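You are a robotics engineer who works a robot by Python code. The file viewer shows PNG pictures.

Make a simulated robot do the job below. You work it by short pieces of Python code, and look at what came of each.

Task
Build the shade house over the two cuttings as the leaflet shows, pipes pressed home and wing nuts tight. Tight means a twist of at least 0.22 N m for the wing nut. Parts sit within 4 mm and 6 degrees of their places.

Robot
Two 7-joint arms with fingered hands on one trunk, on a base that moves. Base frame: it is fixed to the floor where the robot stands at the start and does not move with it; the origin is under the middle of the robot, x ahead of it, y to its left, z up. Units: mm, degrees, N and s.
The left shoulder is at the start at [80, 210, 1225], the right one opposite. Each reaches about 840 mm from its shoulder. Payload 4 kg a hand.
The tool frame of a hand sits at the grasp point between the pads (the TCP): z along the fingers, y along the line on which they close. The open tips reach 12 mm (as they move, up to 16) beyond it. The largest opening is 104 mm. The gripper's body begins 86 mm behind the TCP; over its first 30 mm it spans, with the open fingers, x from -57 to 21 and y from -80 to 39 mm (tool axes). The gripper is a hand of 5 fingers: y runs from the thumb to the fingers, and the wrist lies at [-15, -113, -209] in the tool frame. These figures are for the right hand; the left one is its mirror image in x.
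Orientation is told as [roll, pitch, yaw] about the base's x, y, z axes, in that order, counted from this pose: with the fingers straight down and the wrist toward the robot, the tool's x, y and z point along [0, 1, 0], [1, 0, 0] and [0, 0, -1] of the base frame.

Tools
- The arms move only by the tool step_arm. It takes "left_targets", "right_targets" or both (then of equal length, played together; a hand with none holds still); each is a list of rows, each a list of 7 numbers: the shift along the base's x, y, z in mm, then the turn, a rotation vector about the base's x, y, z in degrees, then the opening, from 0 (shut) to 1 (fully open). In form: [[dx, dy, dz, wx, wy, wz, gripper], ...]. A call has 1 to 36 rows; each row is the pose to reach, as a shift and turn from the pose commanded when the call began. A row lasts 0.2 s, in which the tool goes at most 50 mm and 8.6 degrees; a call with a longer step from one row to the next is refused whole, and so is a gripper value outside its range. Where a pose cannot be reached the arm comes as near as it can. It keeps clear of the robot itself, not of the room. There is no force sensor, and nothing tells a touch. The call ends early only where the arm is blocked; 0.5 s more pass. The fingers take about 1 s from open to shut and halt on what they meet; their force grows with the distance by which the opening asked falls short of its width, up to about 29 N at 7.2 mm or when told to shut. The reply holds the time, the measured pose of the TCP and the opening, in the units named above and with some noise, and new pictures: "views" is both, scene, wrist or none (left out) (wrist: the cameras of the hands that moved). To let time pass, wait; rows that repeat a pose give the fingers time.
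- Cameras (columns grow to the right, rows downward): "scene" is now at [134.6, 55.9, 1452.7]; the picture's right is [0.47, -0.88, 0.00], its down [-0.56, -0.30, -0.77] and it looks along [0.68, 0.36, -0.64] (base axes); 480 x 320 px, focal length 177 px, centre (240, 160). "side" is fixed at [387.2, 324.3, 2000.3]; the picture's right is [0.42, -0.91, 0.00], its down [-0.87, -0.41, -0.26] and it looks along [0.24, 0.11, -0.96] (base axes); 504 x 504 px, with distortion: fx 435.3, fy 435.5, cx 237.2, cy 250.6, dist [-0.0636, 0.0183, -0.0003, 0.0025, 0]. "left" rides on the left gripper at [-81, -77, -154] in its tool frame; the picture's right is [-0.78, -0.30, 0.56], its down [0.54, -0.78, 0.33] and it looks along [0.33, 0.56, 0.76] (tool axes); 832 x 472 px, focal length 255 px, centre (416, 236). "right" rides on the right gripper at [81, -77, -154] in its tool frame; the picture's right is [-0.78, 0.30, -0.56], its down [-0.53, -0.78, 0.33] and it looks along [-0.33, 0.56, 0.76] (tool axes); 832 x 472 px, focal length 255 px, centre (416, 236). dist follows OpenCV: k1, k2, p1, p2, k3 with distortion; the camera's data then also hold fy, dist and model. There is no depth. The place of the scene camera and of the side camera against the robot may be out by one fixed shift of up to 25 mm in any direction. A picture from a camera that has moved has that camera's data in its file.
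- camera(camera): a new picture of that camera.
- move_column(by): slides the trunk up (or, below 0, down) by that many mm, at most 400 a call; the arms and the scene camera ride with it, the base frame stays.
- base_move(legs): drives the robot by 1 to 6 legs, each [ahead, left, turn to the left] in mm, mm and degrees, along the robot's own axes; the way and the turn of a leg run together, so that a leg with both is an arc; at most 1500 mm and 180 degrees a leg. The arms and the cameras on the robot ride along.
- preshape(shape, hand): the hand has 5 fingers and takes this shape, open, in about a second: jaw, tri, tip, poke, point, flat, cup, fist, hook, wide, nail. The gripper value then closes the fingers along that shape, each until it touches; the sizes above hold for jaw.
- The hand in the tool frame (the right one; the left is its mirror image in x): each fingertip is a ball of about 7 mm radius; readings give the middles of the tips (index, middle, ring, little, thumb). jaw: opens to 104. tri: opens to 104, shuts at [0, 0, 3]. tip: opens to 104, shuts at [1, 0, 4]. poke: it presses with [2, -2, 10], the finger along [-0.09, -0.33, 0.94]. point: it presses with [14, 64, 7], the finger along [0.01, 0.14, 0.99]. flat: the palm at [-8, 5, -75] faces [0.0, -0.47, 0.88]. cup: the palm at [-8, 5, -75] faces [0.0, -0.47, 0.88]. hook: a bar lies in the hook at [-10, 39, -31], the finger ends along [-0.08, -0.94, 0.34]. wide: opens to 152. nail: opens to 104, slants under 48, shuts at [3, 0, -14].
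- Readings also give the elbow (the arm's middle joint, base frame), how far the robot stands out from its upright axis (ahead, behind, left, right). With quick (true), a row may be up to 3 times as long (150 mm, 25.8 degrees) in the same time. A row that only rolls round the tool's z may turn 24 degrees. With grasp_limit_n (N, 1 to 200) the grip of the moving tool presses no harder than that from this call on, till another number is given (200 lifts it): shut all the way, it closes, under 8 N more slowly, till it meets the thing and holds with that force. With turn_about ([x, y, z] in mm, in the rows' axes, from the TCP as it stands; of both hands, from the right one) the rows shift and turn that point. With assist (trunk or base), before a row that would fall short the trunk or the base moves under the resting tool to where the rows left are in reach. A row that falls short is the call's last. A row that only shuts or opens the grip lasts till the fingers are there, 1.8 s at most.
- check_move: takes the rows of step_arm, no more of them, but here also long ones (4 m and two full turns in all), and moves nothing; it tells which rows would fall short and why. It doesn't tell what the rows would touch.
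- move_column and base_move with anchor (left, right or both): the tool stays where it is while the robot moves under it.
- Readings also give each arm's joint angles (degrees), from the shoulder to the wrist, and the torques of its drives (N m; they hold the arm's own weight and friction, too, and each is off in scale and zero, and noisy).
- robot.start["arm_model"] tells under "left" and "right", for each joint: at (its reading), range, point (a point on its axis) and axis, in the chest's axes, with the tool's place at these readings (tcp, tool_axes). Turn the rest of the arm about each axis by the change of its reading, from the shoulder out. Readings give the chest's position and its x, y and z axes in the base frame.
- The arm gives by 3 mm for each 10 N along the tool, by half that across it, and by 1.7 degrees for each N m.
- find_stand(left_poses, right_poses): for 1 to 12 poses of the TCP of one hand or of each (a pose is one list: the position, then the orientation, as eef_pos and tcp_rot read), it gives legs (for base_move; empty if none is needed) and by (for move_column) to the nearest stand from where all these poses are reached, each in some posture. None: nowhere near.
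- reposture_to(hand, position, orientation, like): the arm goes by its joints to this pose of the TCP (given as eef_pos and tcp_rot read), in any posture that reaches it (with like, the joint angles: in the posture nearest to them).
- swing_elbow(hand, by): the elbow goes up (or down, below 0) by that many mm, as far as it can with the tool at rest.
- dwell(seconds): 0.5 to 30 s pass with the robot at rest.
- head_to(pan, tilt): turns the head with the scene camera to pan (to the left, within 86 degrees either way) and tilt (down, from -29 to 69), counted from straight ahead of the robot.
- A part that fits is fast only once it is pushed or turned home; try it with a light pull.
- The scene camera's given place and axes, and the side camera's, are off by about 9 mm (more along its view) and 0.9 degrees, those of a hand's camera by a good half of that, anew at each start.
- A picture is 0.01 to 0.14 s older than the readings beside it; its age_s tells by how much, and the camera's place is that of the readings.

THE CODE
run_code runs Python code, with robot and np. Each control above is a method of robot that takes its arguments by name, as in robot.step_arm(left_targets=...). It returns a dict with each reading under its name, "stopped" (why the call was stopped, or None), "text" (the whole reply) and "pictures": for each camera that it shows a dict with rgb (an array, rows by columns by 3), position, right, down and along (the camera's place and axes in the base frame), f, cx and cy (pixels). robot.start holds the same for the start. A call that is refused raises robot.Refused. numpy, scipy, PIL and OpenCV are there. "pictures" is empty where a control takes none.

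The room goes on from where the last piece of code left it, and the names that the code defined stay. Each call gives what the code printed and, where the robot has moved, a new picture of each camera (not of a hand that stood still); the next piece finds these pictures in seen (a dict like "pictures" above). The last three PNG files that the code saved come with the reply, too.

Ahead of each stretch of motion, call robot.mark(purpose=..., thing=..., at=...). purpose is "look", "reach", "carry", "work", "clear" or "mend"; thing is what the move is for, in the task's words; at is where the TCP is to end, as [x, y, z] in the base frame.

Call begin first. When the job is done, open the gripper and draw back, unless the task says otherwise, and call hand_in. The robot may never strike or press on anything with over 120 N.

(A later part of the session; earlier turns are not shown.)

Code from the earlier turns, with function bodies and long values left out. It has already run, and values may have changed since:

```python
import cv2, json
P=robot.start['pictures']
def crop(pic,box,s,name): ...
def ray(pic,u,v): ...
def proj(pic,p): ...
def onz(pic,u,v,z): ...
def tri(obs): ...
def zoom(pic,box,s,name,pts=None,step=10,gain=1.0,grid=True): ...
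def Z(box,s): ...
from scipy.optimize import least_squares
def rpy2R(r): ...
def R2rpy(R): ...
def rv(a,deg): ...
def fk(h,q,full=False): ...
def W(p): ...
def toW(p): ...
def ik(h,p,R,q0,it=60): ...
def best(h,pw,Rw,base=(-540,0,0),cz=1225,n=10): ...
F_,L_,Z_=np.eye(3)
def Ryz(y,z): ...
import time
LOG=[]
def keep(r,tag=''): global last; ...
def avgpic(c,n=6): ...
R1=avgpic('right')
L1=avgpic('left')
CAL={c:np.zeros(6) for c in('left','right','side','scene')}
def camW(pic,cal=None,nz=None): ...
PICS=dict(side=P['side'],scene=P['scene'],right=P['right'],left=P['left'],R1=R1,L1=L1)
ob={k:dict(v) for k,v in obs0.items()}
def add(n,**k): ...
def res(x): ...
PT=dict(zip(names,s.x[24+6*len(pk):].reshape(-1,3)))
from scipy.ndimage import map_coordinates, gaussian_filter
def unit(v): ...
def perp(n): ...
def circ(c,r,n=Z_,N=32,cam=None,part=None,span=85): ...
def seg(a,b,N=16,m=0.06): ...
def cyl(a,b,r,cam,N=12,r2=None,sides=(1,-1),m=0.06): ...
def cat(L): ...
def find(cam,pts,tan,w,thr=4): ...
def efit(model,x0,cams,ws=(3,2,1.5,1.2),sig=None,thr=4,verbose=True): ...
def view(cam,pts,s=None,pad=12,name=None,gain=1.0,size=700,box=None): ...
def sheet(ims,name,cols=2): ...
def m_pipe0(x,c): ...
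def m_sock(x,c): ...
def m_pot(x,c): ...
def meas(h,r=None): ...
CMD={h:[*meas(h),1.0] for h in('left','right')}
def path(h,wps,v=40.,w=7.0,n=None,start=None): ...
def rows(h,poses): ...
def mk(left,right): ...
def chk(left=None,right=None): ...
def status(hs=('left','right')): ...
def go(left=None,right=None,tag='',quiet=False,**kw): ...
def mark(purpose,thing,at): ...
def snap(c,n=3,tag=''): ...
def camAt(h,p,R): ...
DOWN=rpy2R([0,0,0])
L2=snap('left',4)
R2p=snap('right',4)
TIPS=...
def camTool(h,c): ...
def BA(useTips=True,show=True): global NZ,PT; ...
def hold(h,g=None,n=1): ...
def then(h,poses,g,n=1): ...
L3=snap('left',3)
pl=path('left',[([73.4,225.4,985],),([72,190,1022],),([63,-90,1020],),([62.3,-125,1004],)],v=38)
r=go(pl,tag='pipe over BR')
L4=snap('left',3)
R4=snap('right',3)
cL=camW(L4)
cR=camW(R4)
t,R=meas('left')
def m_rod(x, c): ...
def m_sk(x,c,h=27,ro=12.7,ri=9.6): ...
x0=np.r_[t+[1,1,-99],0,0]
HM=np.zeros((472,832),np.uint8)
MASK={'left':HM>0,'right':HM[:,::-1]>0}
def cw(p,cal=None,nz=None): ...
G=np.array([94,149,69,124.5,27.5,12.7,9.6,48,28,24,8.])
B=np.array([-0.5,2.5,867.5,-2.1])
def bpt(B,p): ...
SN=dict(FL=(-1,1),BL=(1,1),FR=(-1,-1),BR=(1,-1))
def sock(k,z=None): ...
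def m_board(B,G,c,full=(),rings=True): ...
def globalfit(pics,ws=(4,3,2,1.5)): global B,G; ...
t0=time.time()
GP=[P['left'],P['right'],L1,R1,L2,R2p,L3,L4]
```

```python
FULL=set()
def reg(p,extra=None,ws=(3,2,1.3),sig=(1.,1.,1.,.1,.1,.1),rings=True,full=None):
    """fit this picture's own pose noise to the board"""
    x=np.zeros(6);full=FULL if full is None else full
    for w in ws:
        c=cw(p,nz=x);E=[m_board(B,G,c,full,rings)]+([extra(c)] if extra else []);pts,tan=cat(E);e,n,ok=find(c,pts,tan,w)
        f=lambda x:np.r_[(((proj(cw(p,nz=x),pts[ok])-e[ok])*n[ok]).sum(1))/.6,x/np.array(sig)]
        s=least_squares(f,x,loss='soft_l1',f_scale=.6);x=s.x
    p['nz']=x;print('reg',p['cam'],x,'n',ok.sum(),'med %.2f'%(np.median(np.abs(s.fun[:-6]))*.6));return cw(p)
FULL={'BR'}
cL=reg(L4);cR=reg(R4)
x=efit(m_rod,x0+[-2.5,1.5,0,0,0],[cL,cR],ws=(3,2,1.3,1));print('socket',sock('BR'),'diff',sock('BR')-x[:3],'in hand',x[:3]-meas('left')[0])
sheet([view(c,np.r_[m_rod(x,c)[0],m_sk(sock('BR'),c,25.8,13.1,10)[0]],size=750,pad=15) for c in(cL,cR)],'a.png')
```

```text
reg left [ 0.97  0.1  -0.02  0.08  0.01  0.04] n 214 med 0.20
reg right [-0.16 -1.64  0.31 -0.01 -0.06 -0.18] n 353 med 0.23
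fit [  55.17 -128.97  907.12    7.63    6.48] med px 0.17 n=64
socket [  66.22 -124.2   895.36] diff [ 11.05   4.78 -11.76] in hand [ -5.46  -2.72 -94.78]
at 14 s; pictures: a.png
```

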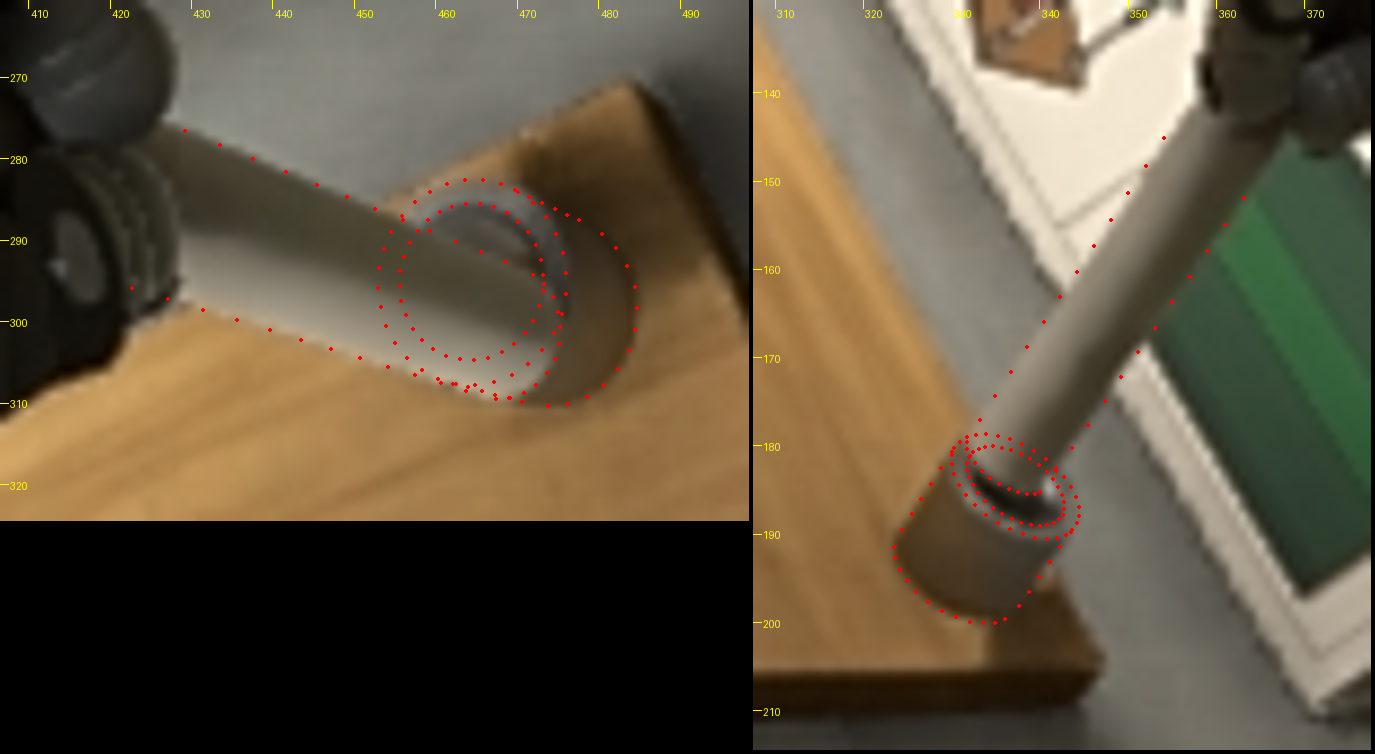

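```python
def nomask(c):
    c=dict(c);c.pop('mask',None);return c
def tcp_of(c,h='left'):
    """the TCP pose that goes with a registered hand picture"""
    k=camTool(h,CAL[h]);Mt=np.c_[k['right'],k['down'],k['along']];Mw=np.c_[c['right'],c['down'],c['along']];R=Mw@Mt.T
    return c['position']-R@k['position'],R
def m_rod2(x,c):
    b=np.array(x[:3]);d=unit([x[3]/100,x[4]/100,1]);top=b+d*x[5]
    E=[cyl(b,b+d*75,8,c,N=12),circ(b,8,d,N=12,cam=c,part='near',span=75)]
    if c['cam']=='left': E+=[circ(top,7.8,d,N=20)]
    return cat(E)
# the pipe before the grasp, standing upright: its top in L2 and R1/L1
def m_stand(x,c):
    t=np.array(x[:3]);return cat([circ(t,7.8,N=24),cyl(t,t-[0,0,95],8,c,N=14)])
p4=efit(m_stand,PT['p4'],[nomask(cw(p)) for p in(L2,R1,L1)],ws=(2,1.5,1))
t,R=tcp_of(cL);print('tcp',t,R2rpy(R),'at grasp',tcp_of(cw(L3))[0])
x=efit(m_rod2,np.r_[t+[-2,1,-97],3,0,118],[nomask(cL),cR],ws=(3,2,1.3,1));print('socket',sock('BR'),'diff',sock('BR')-x[:3],'in hand',x[:3]-t,'at grip',x[:3]+unit([x[3]/100,x[4]/100,1])*94-t)
sheet([view(c,np.r_[m_rod2(x,c)[0],m_sk(sock('BR'),c,25.8,13.1,10)[0]],size=900,pad=15,gain=1.4) for c in(cL,cR)],'a.png')
zoom(R4,(320,90,430,205),9,'b.png',gain=1.5)
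```

```text
fit [ 75.16 226.21 976.4 ] med px 0.27 n=149
tcp [  60.55 -127.09 1002.3 ] [0.01 0.04 0.21] at grasp [ 73.76 224.78 955.4 ]
fit [  55.17 -128.57  906.96    7.57    5.19  116.72] med px 0.19 n=87
socket [  66.22 -124.2   895.36] diff [ 11.05   4.37 -11.61] in hand [ -5.38  -1.48 -95.34] at grip [ 1.7   3.38 -1.73]
at 14 s; pictures: a.png, b.png
```

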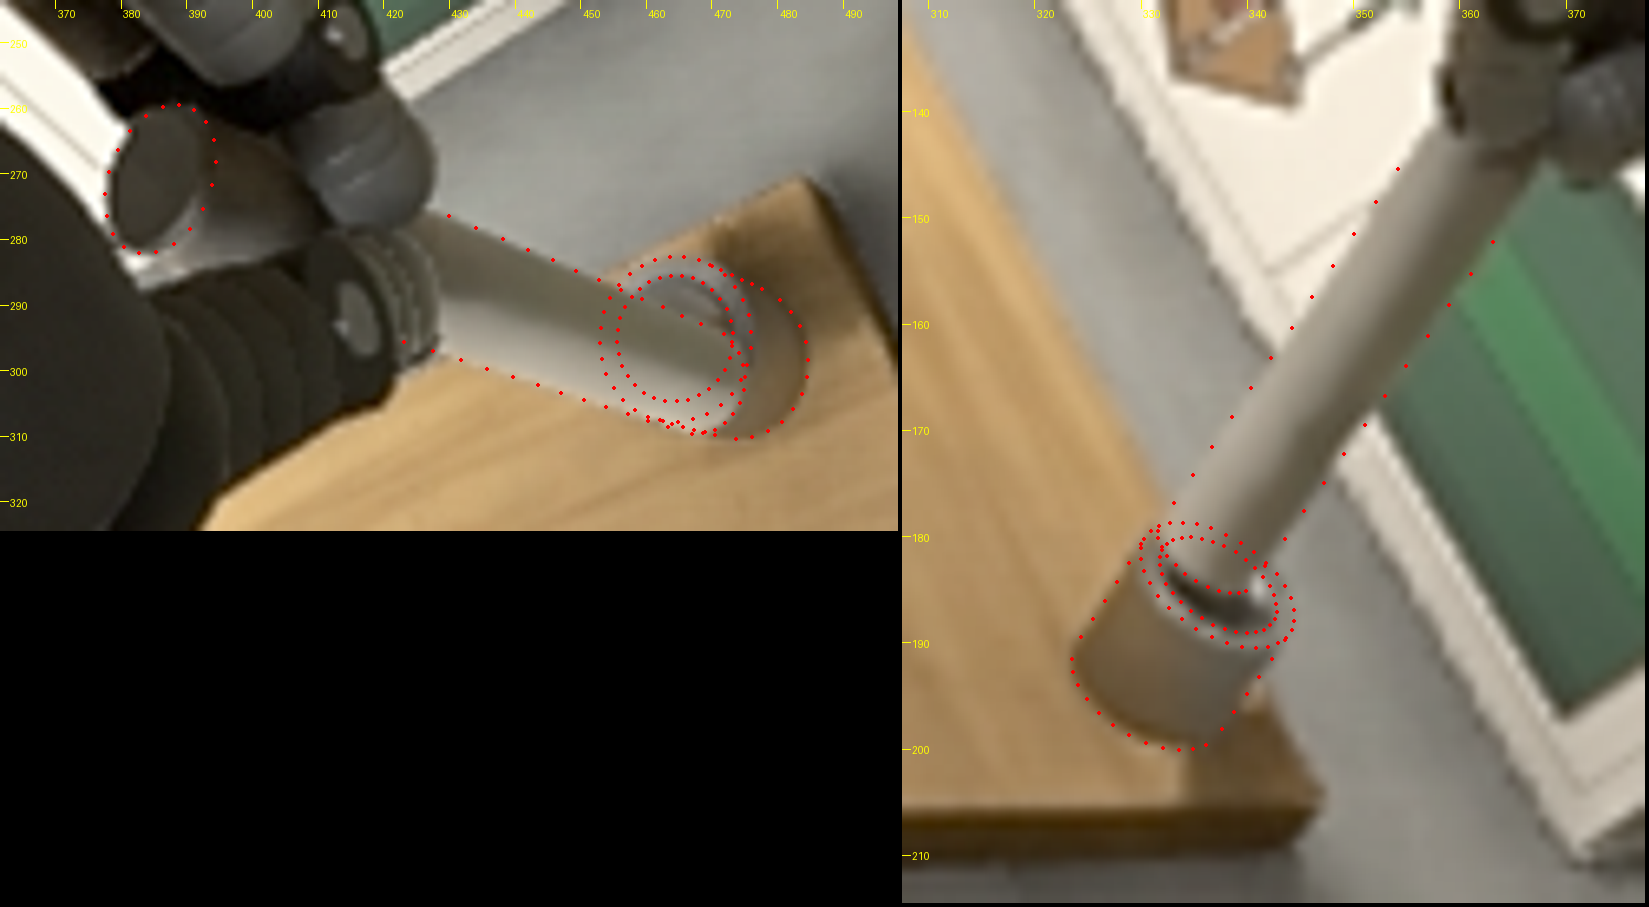

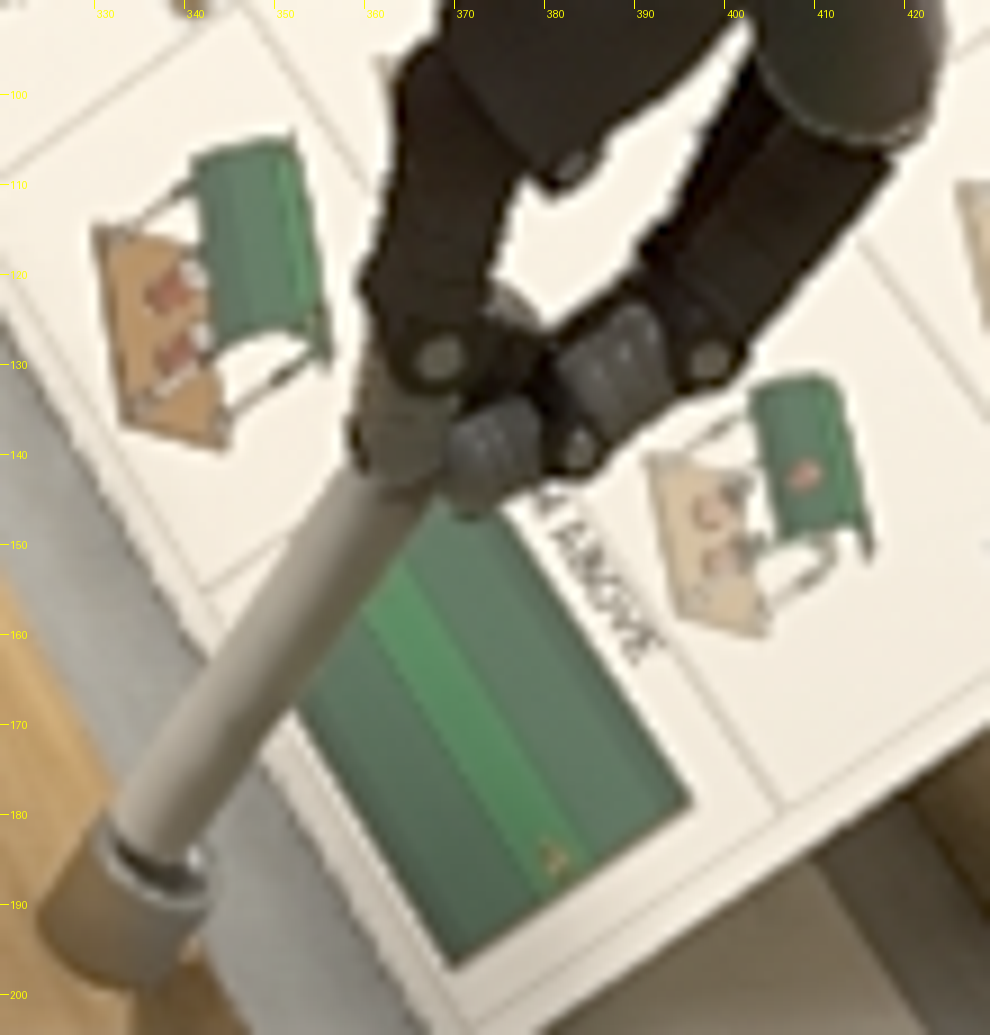

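```python
def align(a,b):
    a=unit(a);b=unit(b);c=np.cross(a,b);s=np.linalg.norm(c)
    return np.eye(3) if s<1e-9 else rv(c,np.degrees(np.arctan2(s,a@b)))
def fixpose(h,t,pt,dR,goal):
    """commanded pose that turns the held thing by dR and takes its point pt to goal; t is the TCP as seen with it"""
    p,R,g=CMD[h];return p+(np.array(goal)+dR@(t-pt)-t),dR@R
dR=align([x[3]/100,x[4]/100,1],Z_)
p,R=fixpose('left',t,x[:3],dR,sock('BR')+[0,0,4]);print(p,R2rpy(R))
r=go(path('left',[(p,R)],n=3),tag='aligned BR');print(r['left_fingertips'])
def look_rod(x0,prior=None,show=True,useR=True):
    global cL,cR,LL,RR_
    LL=snap('left',3);RR_=snap('right',3);cL=reg(LL);cR=reg(RR_);t,R=tcp_of(cL)
    x=efit(m_rod2,x0,[nomask(cL)]+([cR] if useR else []),ws=(3,2,1.3,1),sig=np.array([30,30,30,30,30,.3]) if prior is None else prior)
    print('tcp',t,'in hand',R.T@(x[:3]-t),'at grip',R.T@(x[:3]+unit([x[3]/100,x[4]/100,1])*94-t))
    return x,t,R
x,t,R=look_rod(np.r_[sock('BR')+[0,0,4],0,0,117]);print('diff',sock('BR')-x[:3])
def show_rod(x,k,name='a.png'): sheet([view(c,np.r_[m_rod2(x,c)[0],m_sk(sock(k),c,25.8,13.1,10)[0]],size=800,pad=12,gain=1.3) for c in(cL,cR)],name)
show_rod(x,'BR')
```

```text
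[  66.15 -125.57  996.47] [ 2.97 -4.32 -0.11]
left at [  64.63 -125.73  997.1 ] off [-1.52 -0.16  0.63] rot off [-0.17  0.12 -0.  ] open 4.5 q [-14, 74, -65, 56, 25, -83, 62]
[[-8.4, 3.4, 3.0], [10.9, 12.4, 4.2], [24.6, -4.1, -66.1], [37.3, -4.9, -71.0], [-2.2, -9.0, 1.8]]
reg left [-0.26 -0.21  0.49  0.04 -0.05  0.04] n 204 med 0.20
reg right [-0.41 -1.79  0.32 -0.01 -0.03 -0.19] n 353 med 0.23
fit [  70.34 -119.46  888.61    5.06    5.15  116.96] med px 0.38 n=75
tcp [  66.25 -127.01  996.52] in hand [  2.41  -4.16 108.15] at grip [11.69  7.68 15.36]
diff [-4.12 -4.73  6.75]
at 16 s; pictures: scene, left, side, a.png
```

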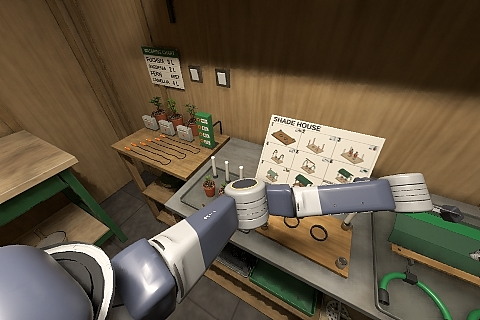

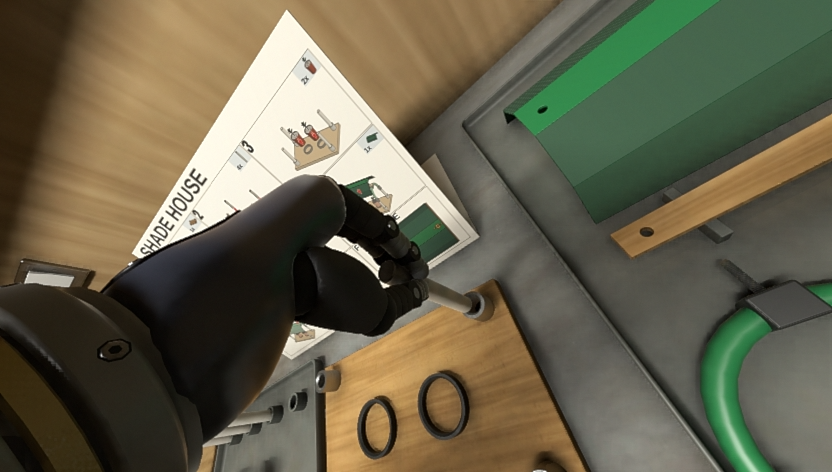

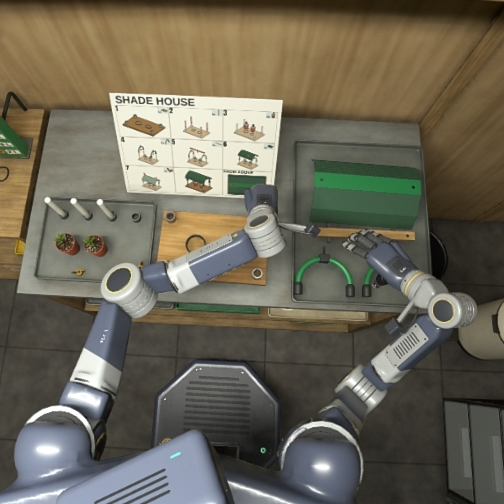

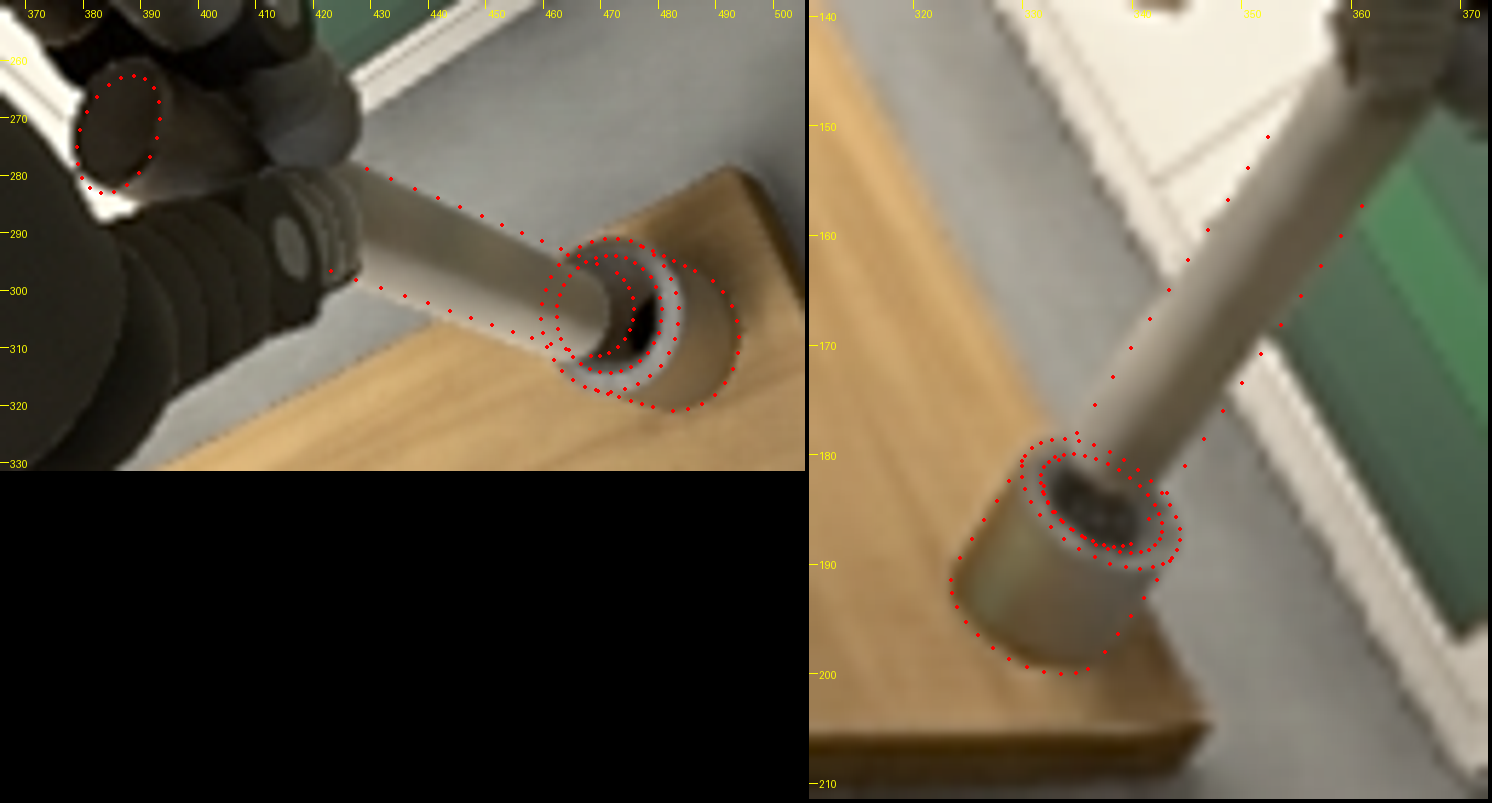

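```python
def score(c,pts,tan):
    e,n,ok=find(c,pts,tan,1.2);d=np.abs(((proj(c,pts)-e)*n).sum(1));return (np.exp(-.5*(d/.4)**2)*ok).sum()
def fit_rod(cams,grip=(3.,1.7),zb=95.5,Lp=117,sg=1.0,sz=1.0):
    t,R=tcp_of(cams[0])
    def tox(y):   # y: grip x,y (tool), foot x,y,z (tool)
        g=t+R@[y[0],y[1],2];b=t+R@y[2:5];d=unit(g-b);return np.r_[b,100*d[0]/d[2],100*d[1]/d[2],Lp]
    out=[]
    for bx in(-8,-4,0,4):
        for by in(-10,-6,-2,2):
            y=efit(lambda y,c:m_rod2(tox(y),c),[*grip,bx,by,zb],cams,ws=(2.5,1.5,1),sig=np.array([sg,sg,50,50,sz])/3,verbose=False)
            out.append((sum(score(c,*m_rod2(tox(y),c)) for c in cams),y))
    out.sort(key=lambda o:-o[0]);print([(round(s),y.round(1).tolist()) for s,y in out[:16:3]])
    return tox(out[0][1]),t,R
x,t,R=fit_rod([nomask(cL),cR]);print(x,'diff',sock('BR')-x[:3]);show_rod(x,'BR')
```

```text
[(67, [3.8, 1.2, 3.4, -6.3, 95.6]), (67, [3.8, 1.2, 3.4, -6.3, 95.6]), (44, [7.9, 6.2, -3.3, -9.7, 101.0]), (29, [2.4, 1.9, -7.7, -6.0, 95.5]), (28, [4.8, 4.1, 3.9, 3.2, 97.8]), (20, [2.9, 1.8, -8.6, -0.5, 95.4])]
[  67.3  -119.08  901.02    0.36   -4.31  117.  ] diff [-1.07 -5.11 -5.66]
at 16 s; pictures: a.png
```

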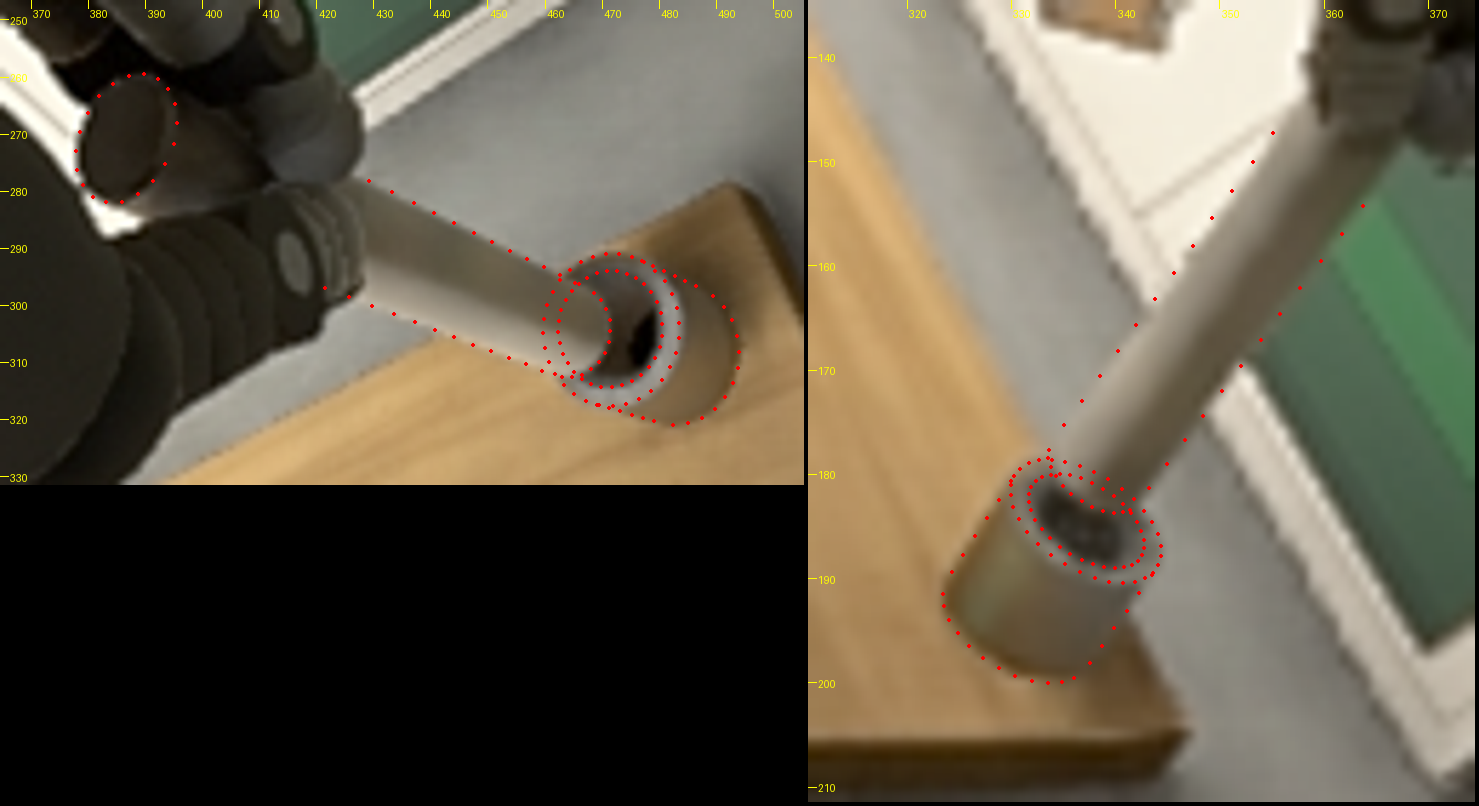

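```python
dR=align([x[3]/100,x[4]/100,1],Z_)
p,R=fixpose('left',t,x[:3],dR,sock('BR')+[0,0,2]);print(p,R2rpy(R))
r=go(path('left',[(p,R)],n=2),tag='aligned BR');print(r['left_fingertips'])
def look2(useR=True):
    global cL,cR,LL,RR_
    LL=snap('left',3);cL=reg(LL)
    if useR: RR_=snap('right',3);cR=reg(RR_)
look2();x,t,R=fit_rod([nomask(cL),cR]);print(x,'diff',sock('BR')-x[:3]);show_rod(x,'BR')
```

```text
[  64.73 -126.56  993.06] [ 0.49 -4.53  0.08]
left at [  64.43 -127.27  994.8 ] off [-0.3  -0.71  1.74] rot off [-0.09  0.03 -0.09] open 3.5 q [-13, 73, -65, 58, 24, -82, 63]
[[-8.0, 2.6, 1.8], [7.2, 13.6, 4.3], [24.6, -4.1, -66.1], [37.3, -4.9, -71.0], [0.6, -9.8, 3.0]]
reg left [0.02 0.68 0.74 0.04 0.04 0.1 ] n 204 med 0.22
reg right [-0.24 -1.81  0.2  -0.01 -0.04 -0.18] n 351 med 0.22
[(64, [3.2, 0.8, -2.2, -3.9, 95.5]), (64, [3.2, 0.8, -2.0, -3.8, 95.5]), (56, [10.3, 7.2, 5.4, 4.9, 104.9]), (45, [3.3, 1.3, -6.4, -8.6, 95.8]), (31, [3.0, 3.7, 0.5, -8.5, 97.4]), (27, [3.0, 1.8, -8.0, 2.1, 95.6])]
[  68.86 -128.93  897.76   -2.95    4.95  117.  ] diff [-2.63  4.74 -2.4 ]
at 17 s; pictures: scene, side, a.png
```

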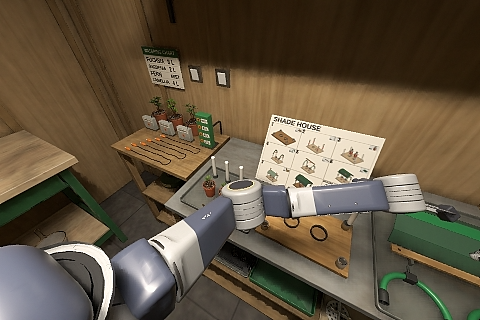

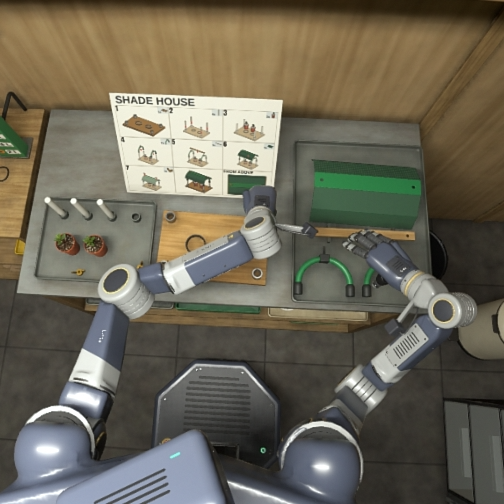

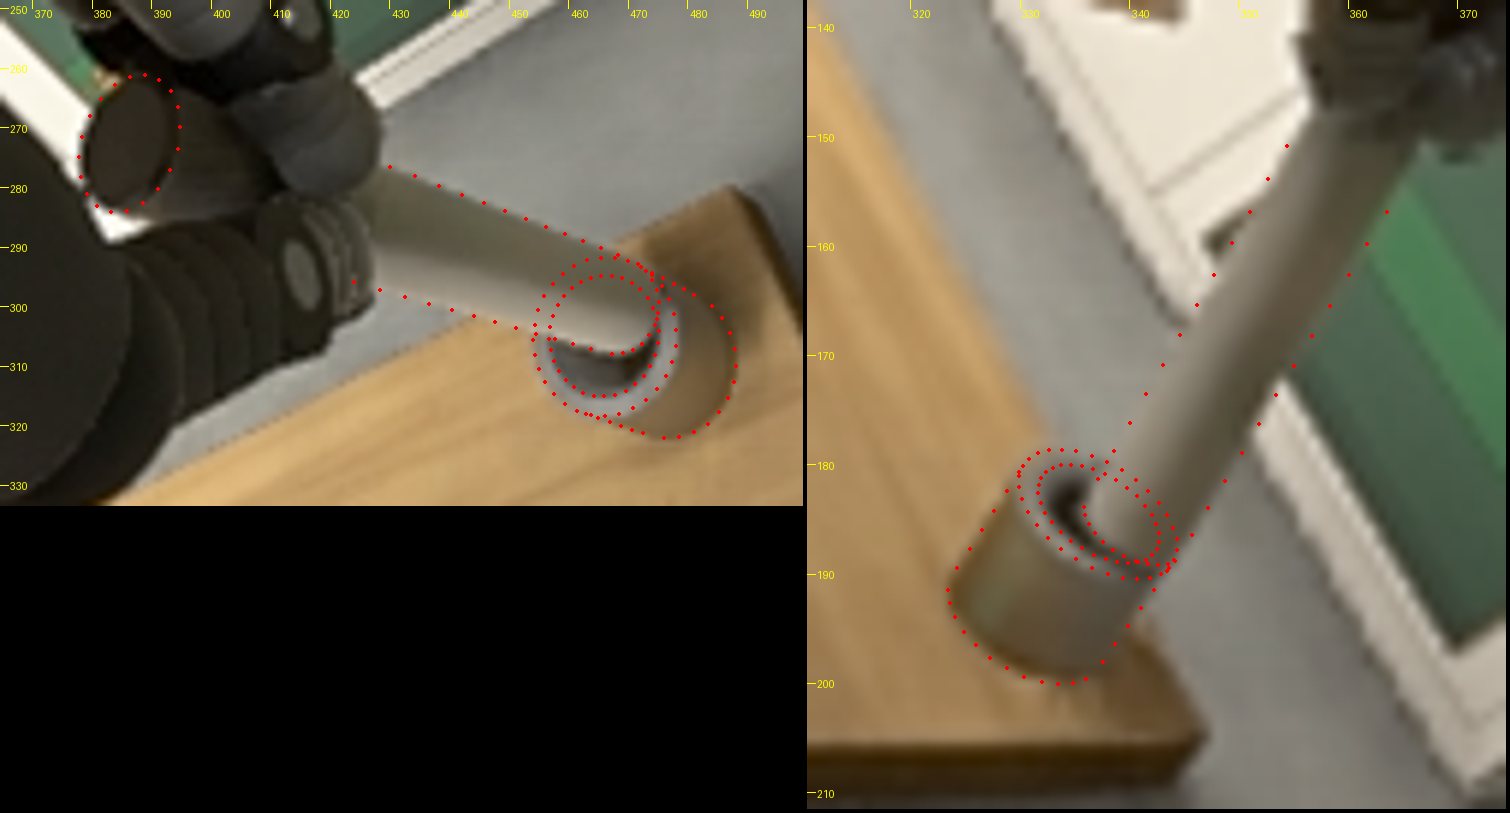

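```python
def fit_rod1(cams,y0,sg=1.0,sz=1.0,Lp=117,starts=((0,0),(4,0),(-4,0),(0,4),(0,-4))):
    t,R=tcp_of(cams[0])
    def tox(y):
        g=t+R@[y[0],y[1],2];b=t+R@y[2:5];d=unit(g-b);return np.r_[b,100*d[0]/d[2],100*d[1]/d[2],Lp]
    out=[]
    for bx,by in starts:
        y=efit(lambda y,c:m_rod2(tox(y),c),np.array(y0)+[0,0,bx,by,0],cams,ws=(2.5,1.5,1),sig=np.array([sg,sg,50,50,sz])/3,verbose=False)
        out.append((sum(score(c,*m_rod2(tox(y),c)) for c in cams),y))
    s,y=max(out,key=lambda o:o[0]);print('rod in hand',y,'score',round(s))
    return tox(y),t,R,y
r=go(hold('left',n=2),grasp_limit_n=12,quiet=True);print(r['time'],r['left_fingertips'],r['left_opening'])
y=np.array([3.2,1,0,-4,95.5])
x,t,R,_=fit_rod1([nomask(cw(r['pictures']['left']))],y)
for i in range(2):
    r=keep(robot.dwell(seconds=0.5));print(r['time'],r['left_fingertips'],r['left_opening'])
    x,t,R,_=fit_rod1([nomask(cw(snap('left',1)))],y)
```

```text
17.6 [[-7.7, 5.8, 3.2], [9.0, 14.2, 5.3], [24.6, -4.1, -66.1], [37.3, -4.9, -71.0], [1.0, -10.9, 2.9]] 5.5
rod in hand [ 4.13  0.41  2.69 -3.84 95.55] score 39
18.1 [[-8.8, 4.9, 4.3], [9.3, 11.6, 3.0], [24.6, -4.1, -66.1], [37.3, -4.9, -71.0], [0.6, -12.1, 2.9]] 5.5
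rod in hand [ 3.2  -1.37  2.36 -2.25 95.53] score 28
18.6 [[-7.8, 4.1, 3.1], [8.2, 12.3, 4.6], [24.6, -4.1, -66.1], [37.3, -4.9, -71.0], [0.8, -12.8, 2.5]] 5.4
rod in hand [ 3.39  1.13  1.97  0.29 95.35] score 29
at 19 s; pictures: scene, side
```

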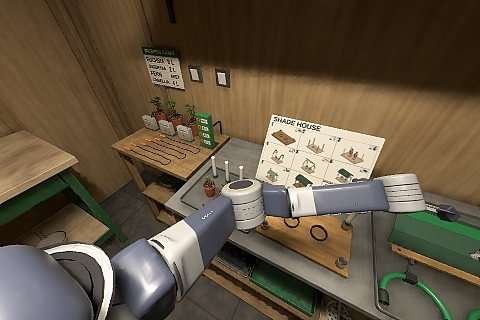

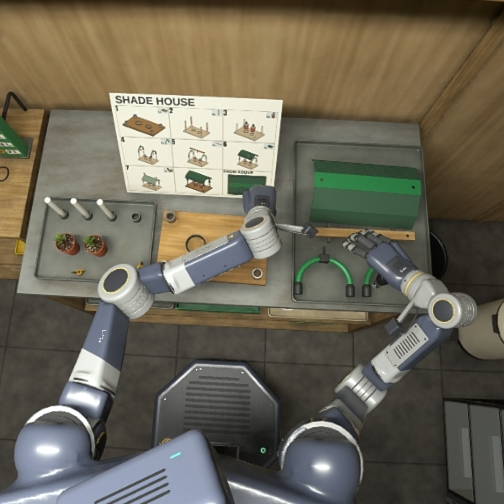

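```python
Ls=[p for p in LOG if p['cam']=='left'][-7:]
look2();Ls=Ls[1:]+[LL]
sheet([zoom(p,(365,235,500,330),4,None,gain=1.5) for p in Ls],'b.png',cols=3)
print([(p['rd']['time'],p['age_s']) for p in Ls])
x,t,R,y=fit_rod1([nomask(cL),cR],[3.3,0,2,0,95.5]);print(x,'diff',sock('BR')-x[:3]);show_rod(x,'BR')
```

```text
reg left [-0.06  0.61  0.67  0.03  0.04  0.1 ] n 203 med 0.23
reg right [-0.29 -1.76  0.5  -0.02 -0.07 -0.15] n 354 med 0.23
[(15.8, 0.046), (16.7, 0.027), (16.7, 0.027), (17.6, 0.025), (18.1, 0.034), (18.6, 0.043), (18.6, 0.043)]
rod in hand [ 4.3  -1.49  2.11  0.59 95.91] score 62
[  73.42 -124.51  898.08  -10.2     1.51  117.  ] diff [-7.19  0.31 -2.72]
at 19 s; pictures: b.png, a.png
```

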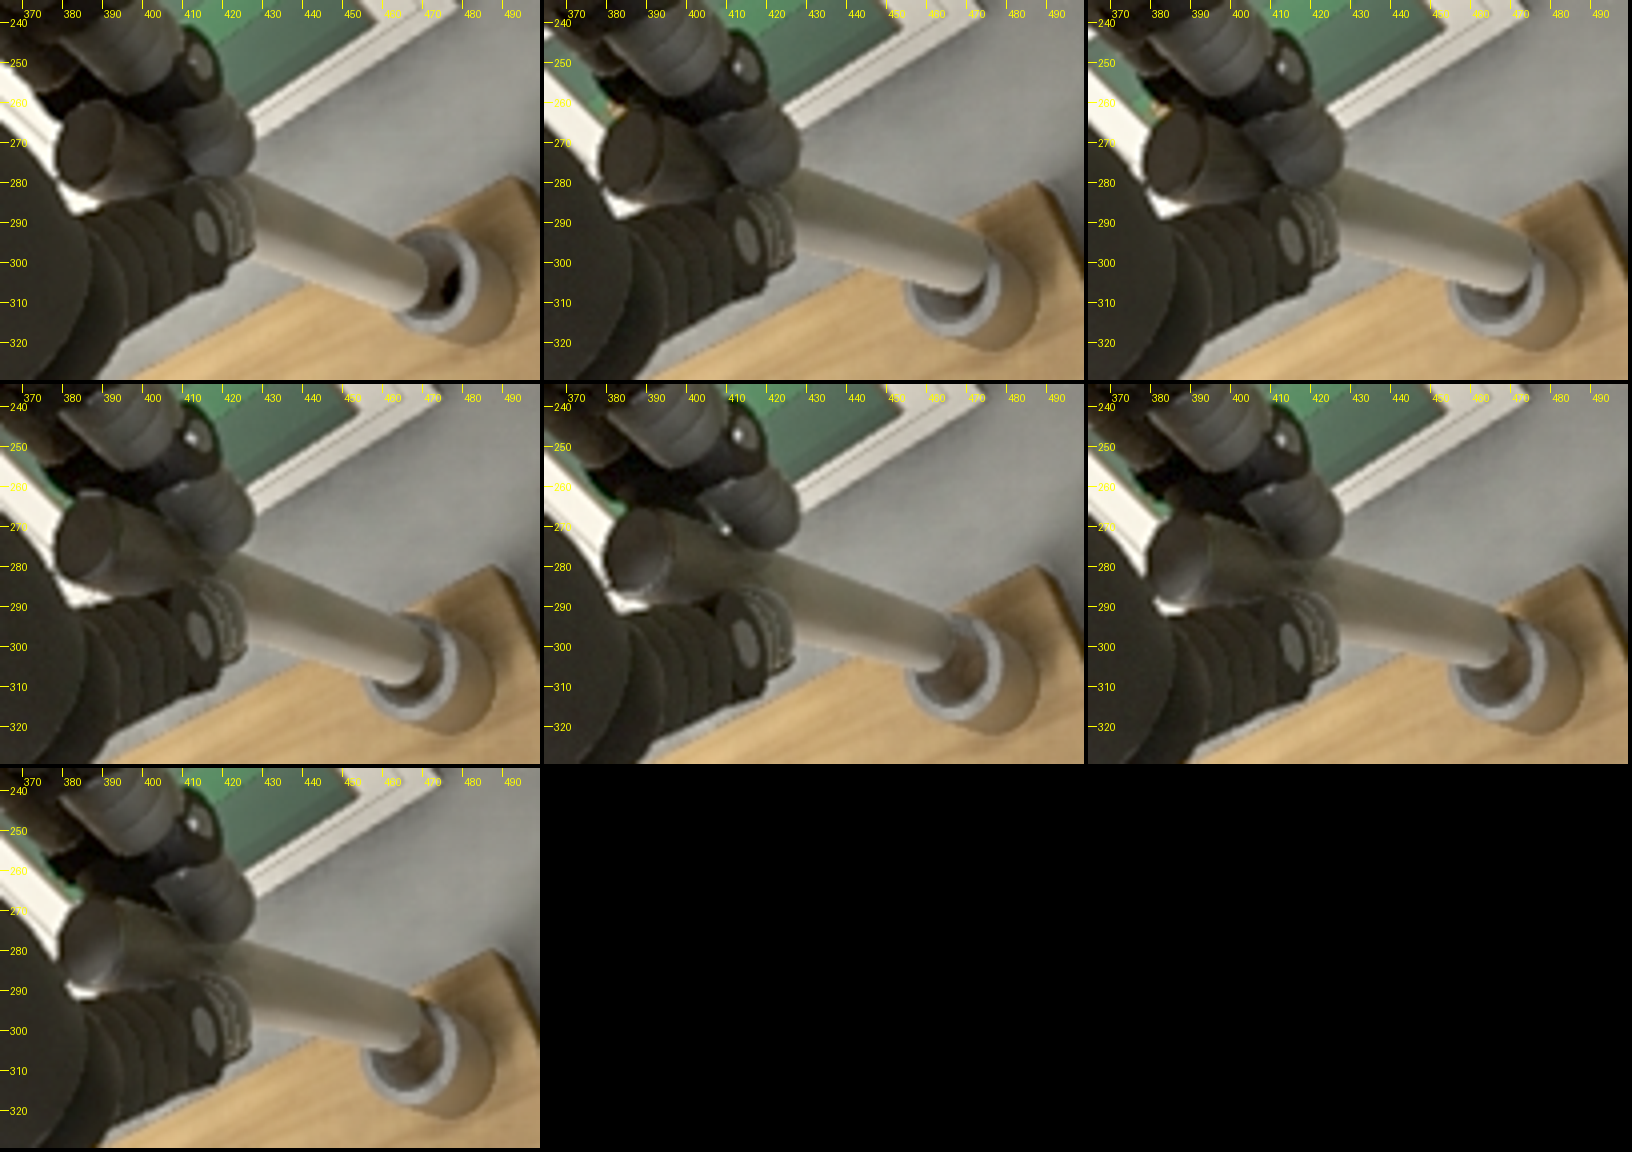

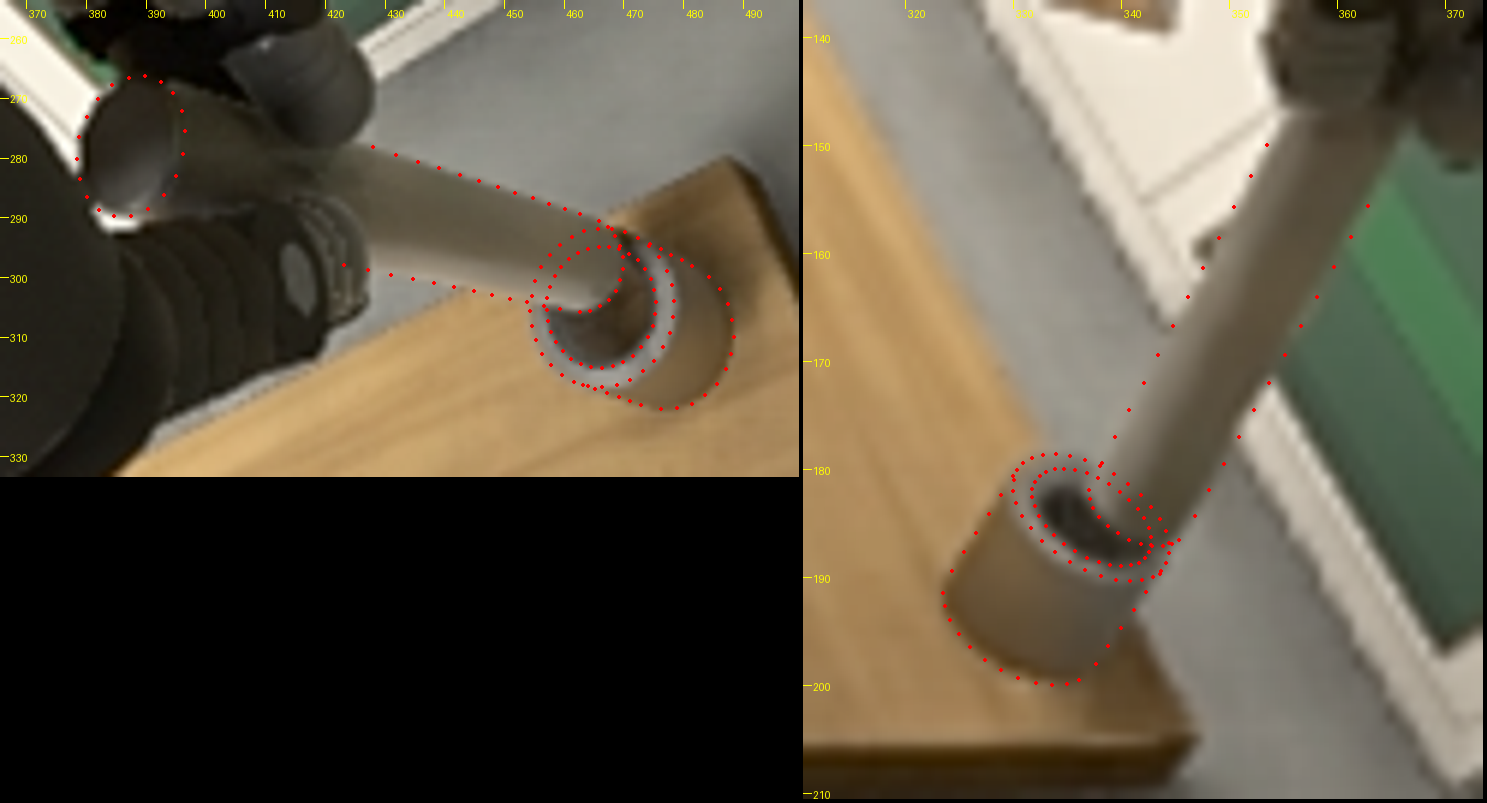

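```python
r=go(hold('left',n=2),grasp_limit_n=5,quiet=True);print(r['time'],r['left_fingertips'],r['left_opening'])
x,t,R,y=fit_rod1([nomask(cw(r['pictures']['left']))],y);Ls=[r['pictures']['left']]
for i in range(2):
    r=keep(robot.dwell(seconds=0.5));print(r['time'],r['left_fingertips'],r['left_opening']);Ls.append(snap('left',1))
    x,t,R,y=fit_rod1([nomask(cw(Ls[-1]))],y)
sheet([zoom(p,(365,235,500,330),4,None,gain=1.5) for p in Ls],'b.png',cols=3)
```

```text
19.4 [[-8.4, 5.6, 2.8], [8.1, 12.6, 4.2], [24.6, -4.1, -66.1], [37.3, -4.9, -71.0], [0.8, -12.8, 2.5]] 5.8
rod in hand [ 4.38 -1.57  3.93 -0.02 95.99] score 40
19.9 [[-8.4, 5.6, 2.8], [8.1, 12.6, 4.2], [25.9, -4.8, -63.9], [37.3, -4.9, -71.0], [0.8, -12.8, 2.5]] 6.1
rod in hand [ 4.36 -1.68  4.24  0.39 96.15] score 41
20.4 [[-8.4, 5.6, 2.8], [8.1, 12.6, 4.2], [25.9, -4.8, -63.9], [37.3, -4.9, -71.0], [0.8, -12.8, 2.5]] 6.1
rod in hand [ 4.27 -1.64  4.28  0.36 96.23] score 41
at 20 s; pictures: scene, side, b.png
```

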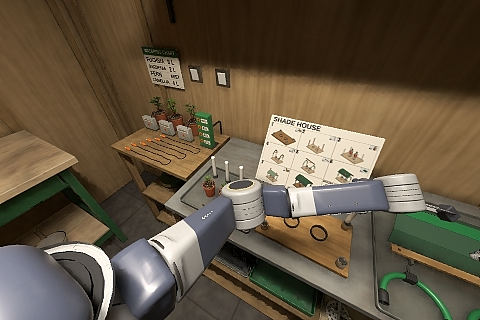

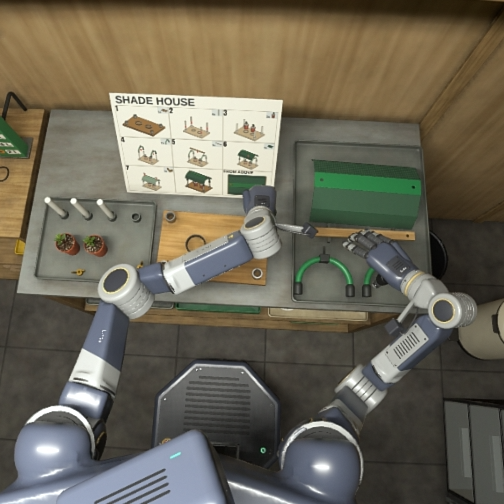

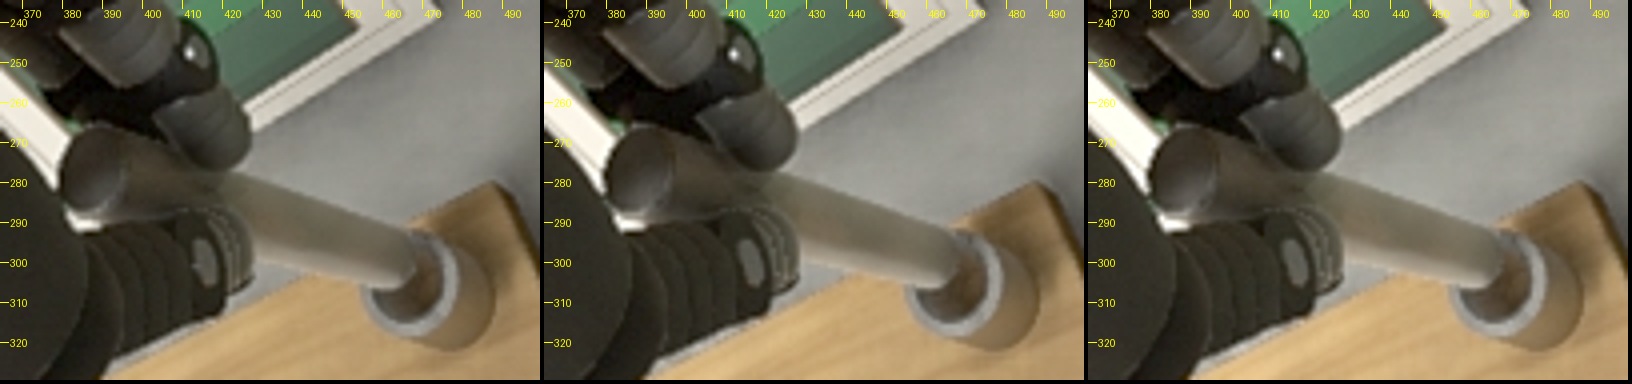

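```python
look2();x,t,R,y=fit_rod1([nomask(cL),cR],y);print(x,'diff',sock('BR')-x[:3])
dR=align([x[3]/100,x[4]/100,1],Z_)
p,R=fixpose('left',t,x[:3],dR,sock('BR')+[0,0,2.5]);print(p,R2rpy(R))
r=go(path('left',[(p,R)],n=3),tag='aligned BR');print(r['left_fingertips'])
look2();x,t,R,y=fit_rod1([nomask(cL),cR],y);print(x,'diff',sock('BR')-x[:3]);show_rod(x,'BR')
```

```text
reg left [-0.    0.56  0.65  0.02  0.05  0.1 ] n 203 med 0.22
reg right [-0.32 -1.76  0.56 -0.02 -0.07 -0.16] n 353 med 0.22
rod in hand [ 4.28 -1.66  4.31  0.36 96.18] score 62
[  73.23 -122.29  897.79  -10.12   -0.87  117.  ] diff [-7.01 -1.91 -2.44]
[  67.41 -127.63  993.49] [0.01 1.25 0.09]
left at [  67.3  -127.36  992.3 ] off [-0.11  0.27 -1.19] rot off [-0.21  0.25 -0.19] open 6.1 q [-14, 75, -61, 52, 30, -82, 58]
[[-8.4, 5.6, 2.8], [8.1, 12.6, 4.2], [25.9, -4.8, -63.9], [37.3, -4.9, -71.0], [0.8, -12.8, 2.5]]
reg left [0.5  0.95 0.82 0.03 0.04 0.03] n 214 med 0.22
reg right [-0.22 -1.77  0.12 -0.01 -0.03 -0.2 ] n 352 med 0.22
rod in hand [ 3.88 -2.16  4.21  0.57 95.24] score 68
[  65.24 -124.34  897.66   -0.51    0.13  117.  ] diff [ 0.98  0.14 -2.3 ]
at 21 s; pictures: scene, left, side, a.png
```

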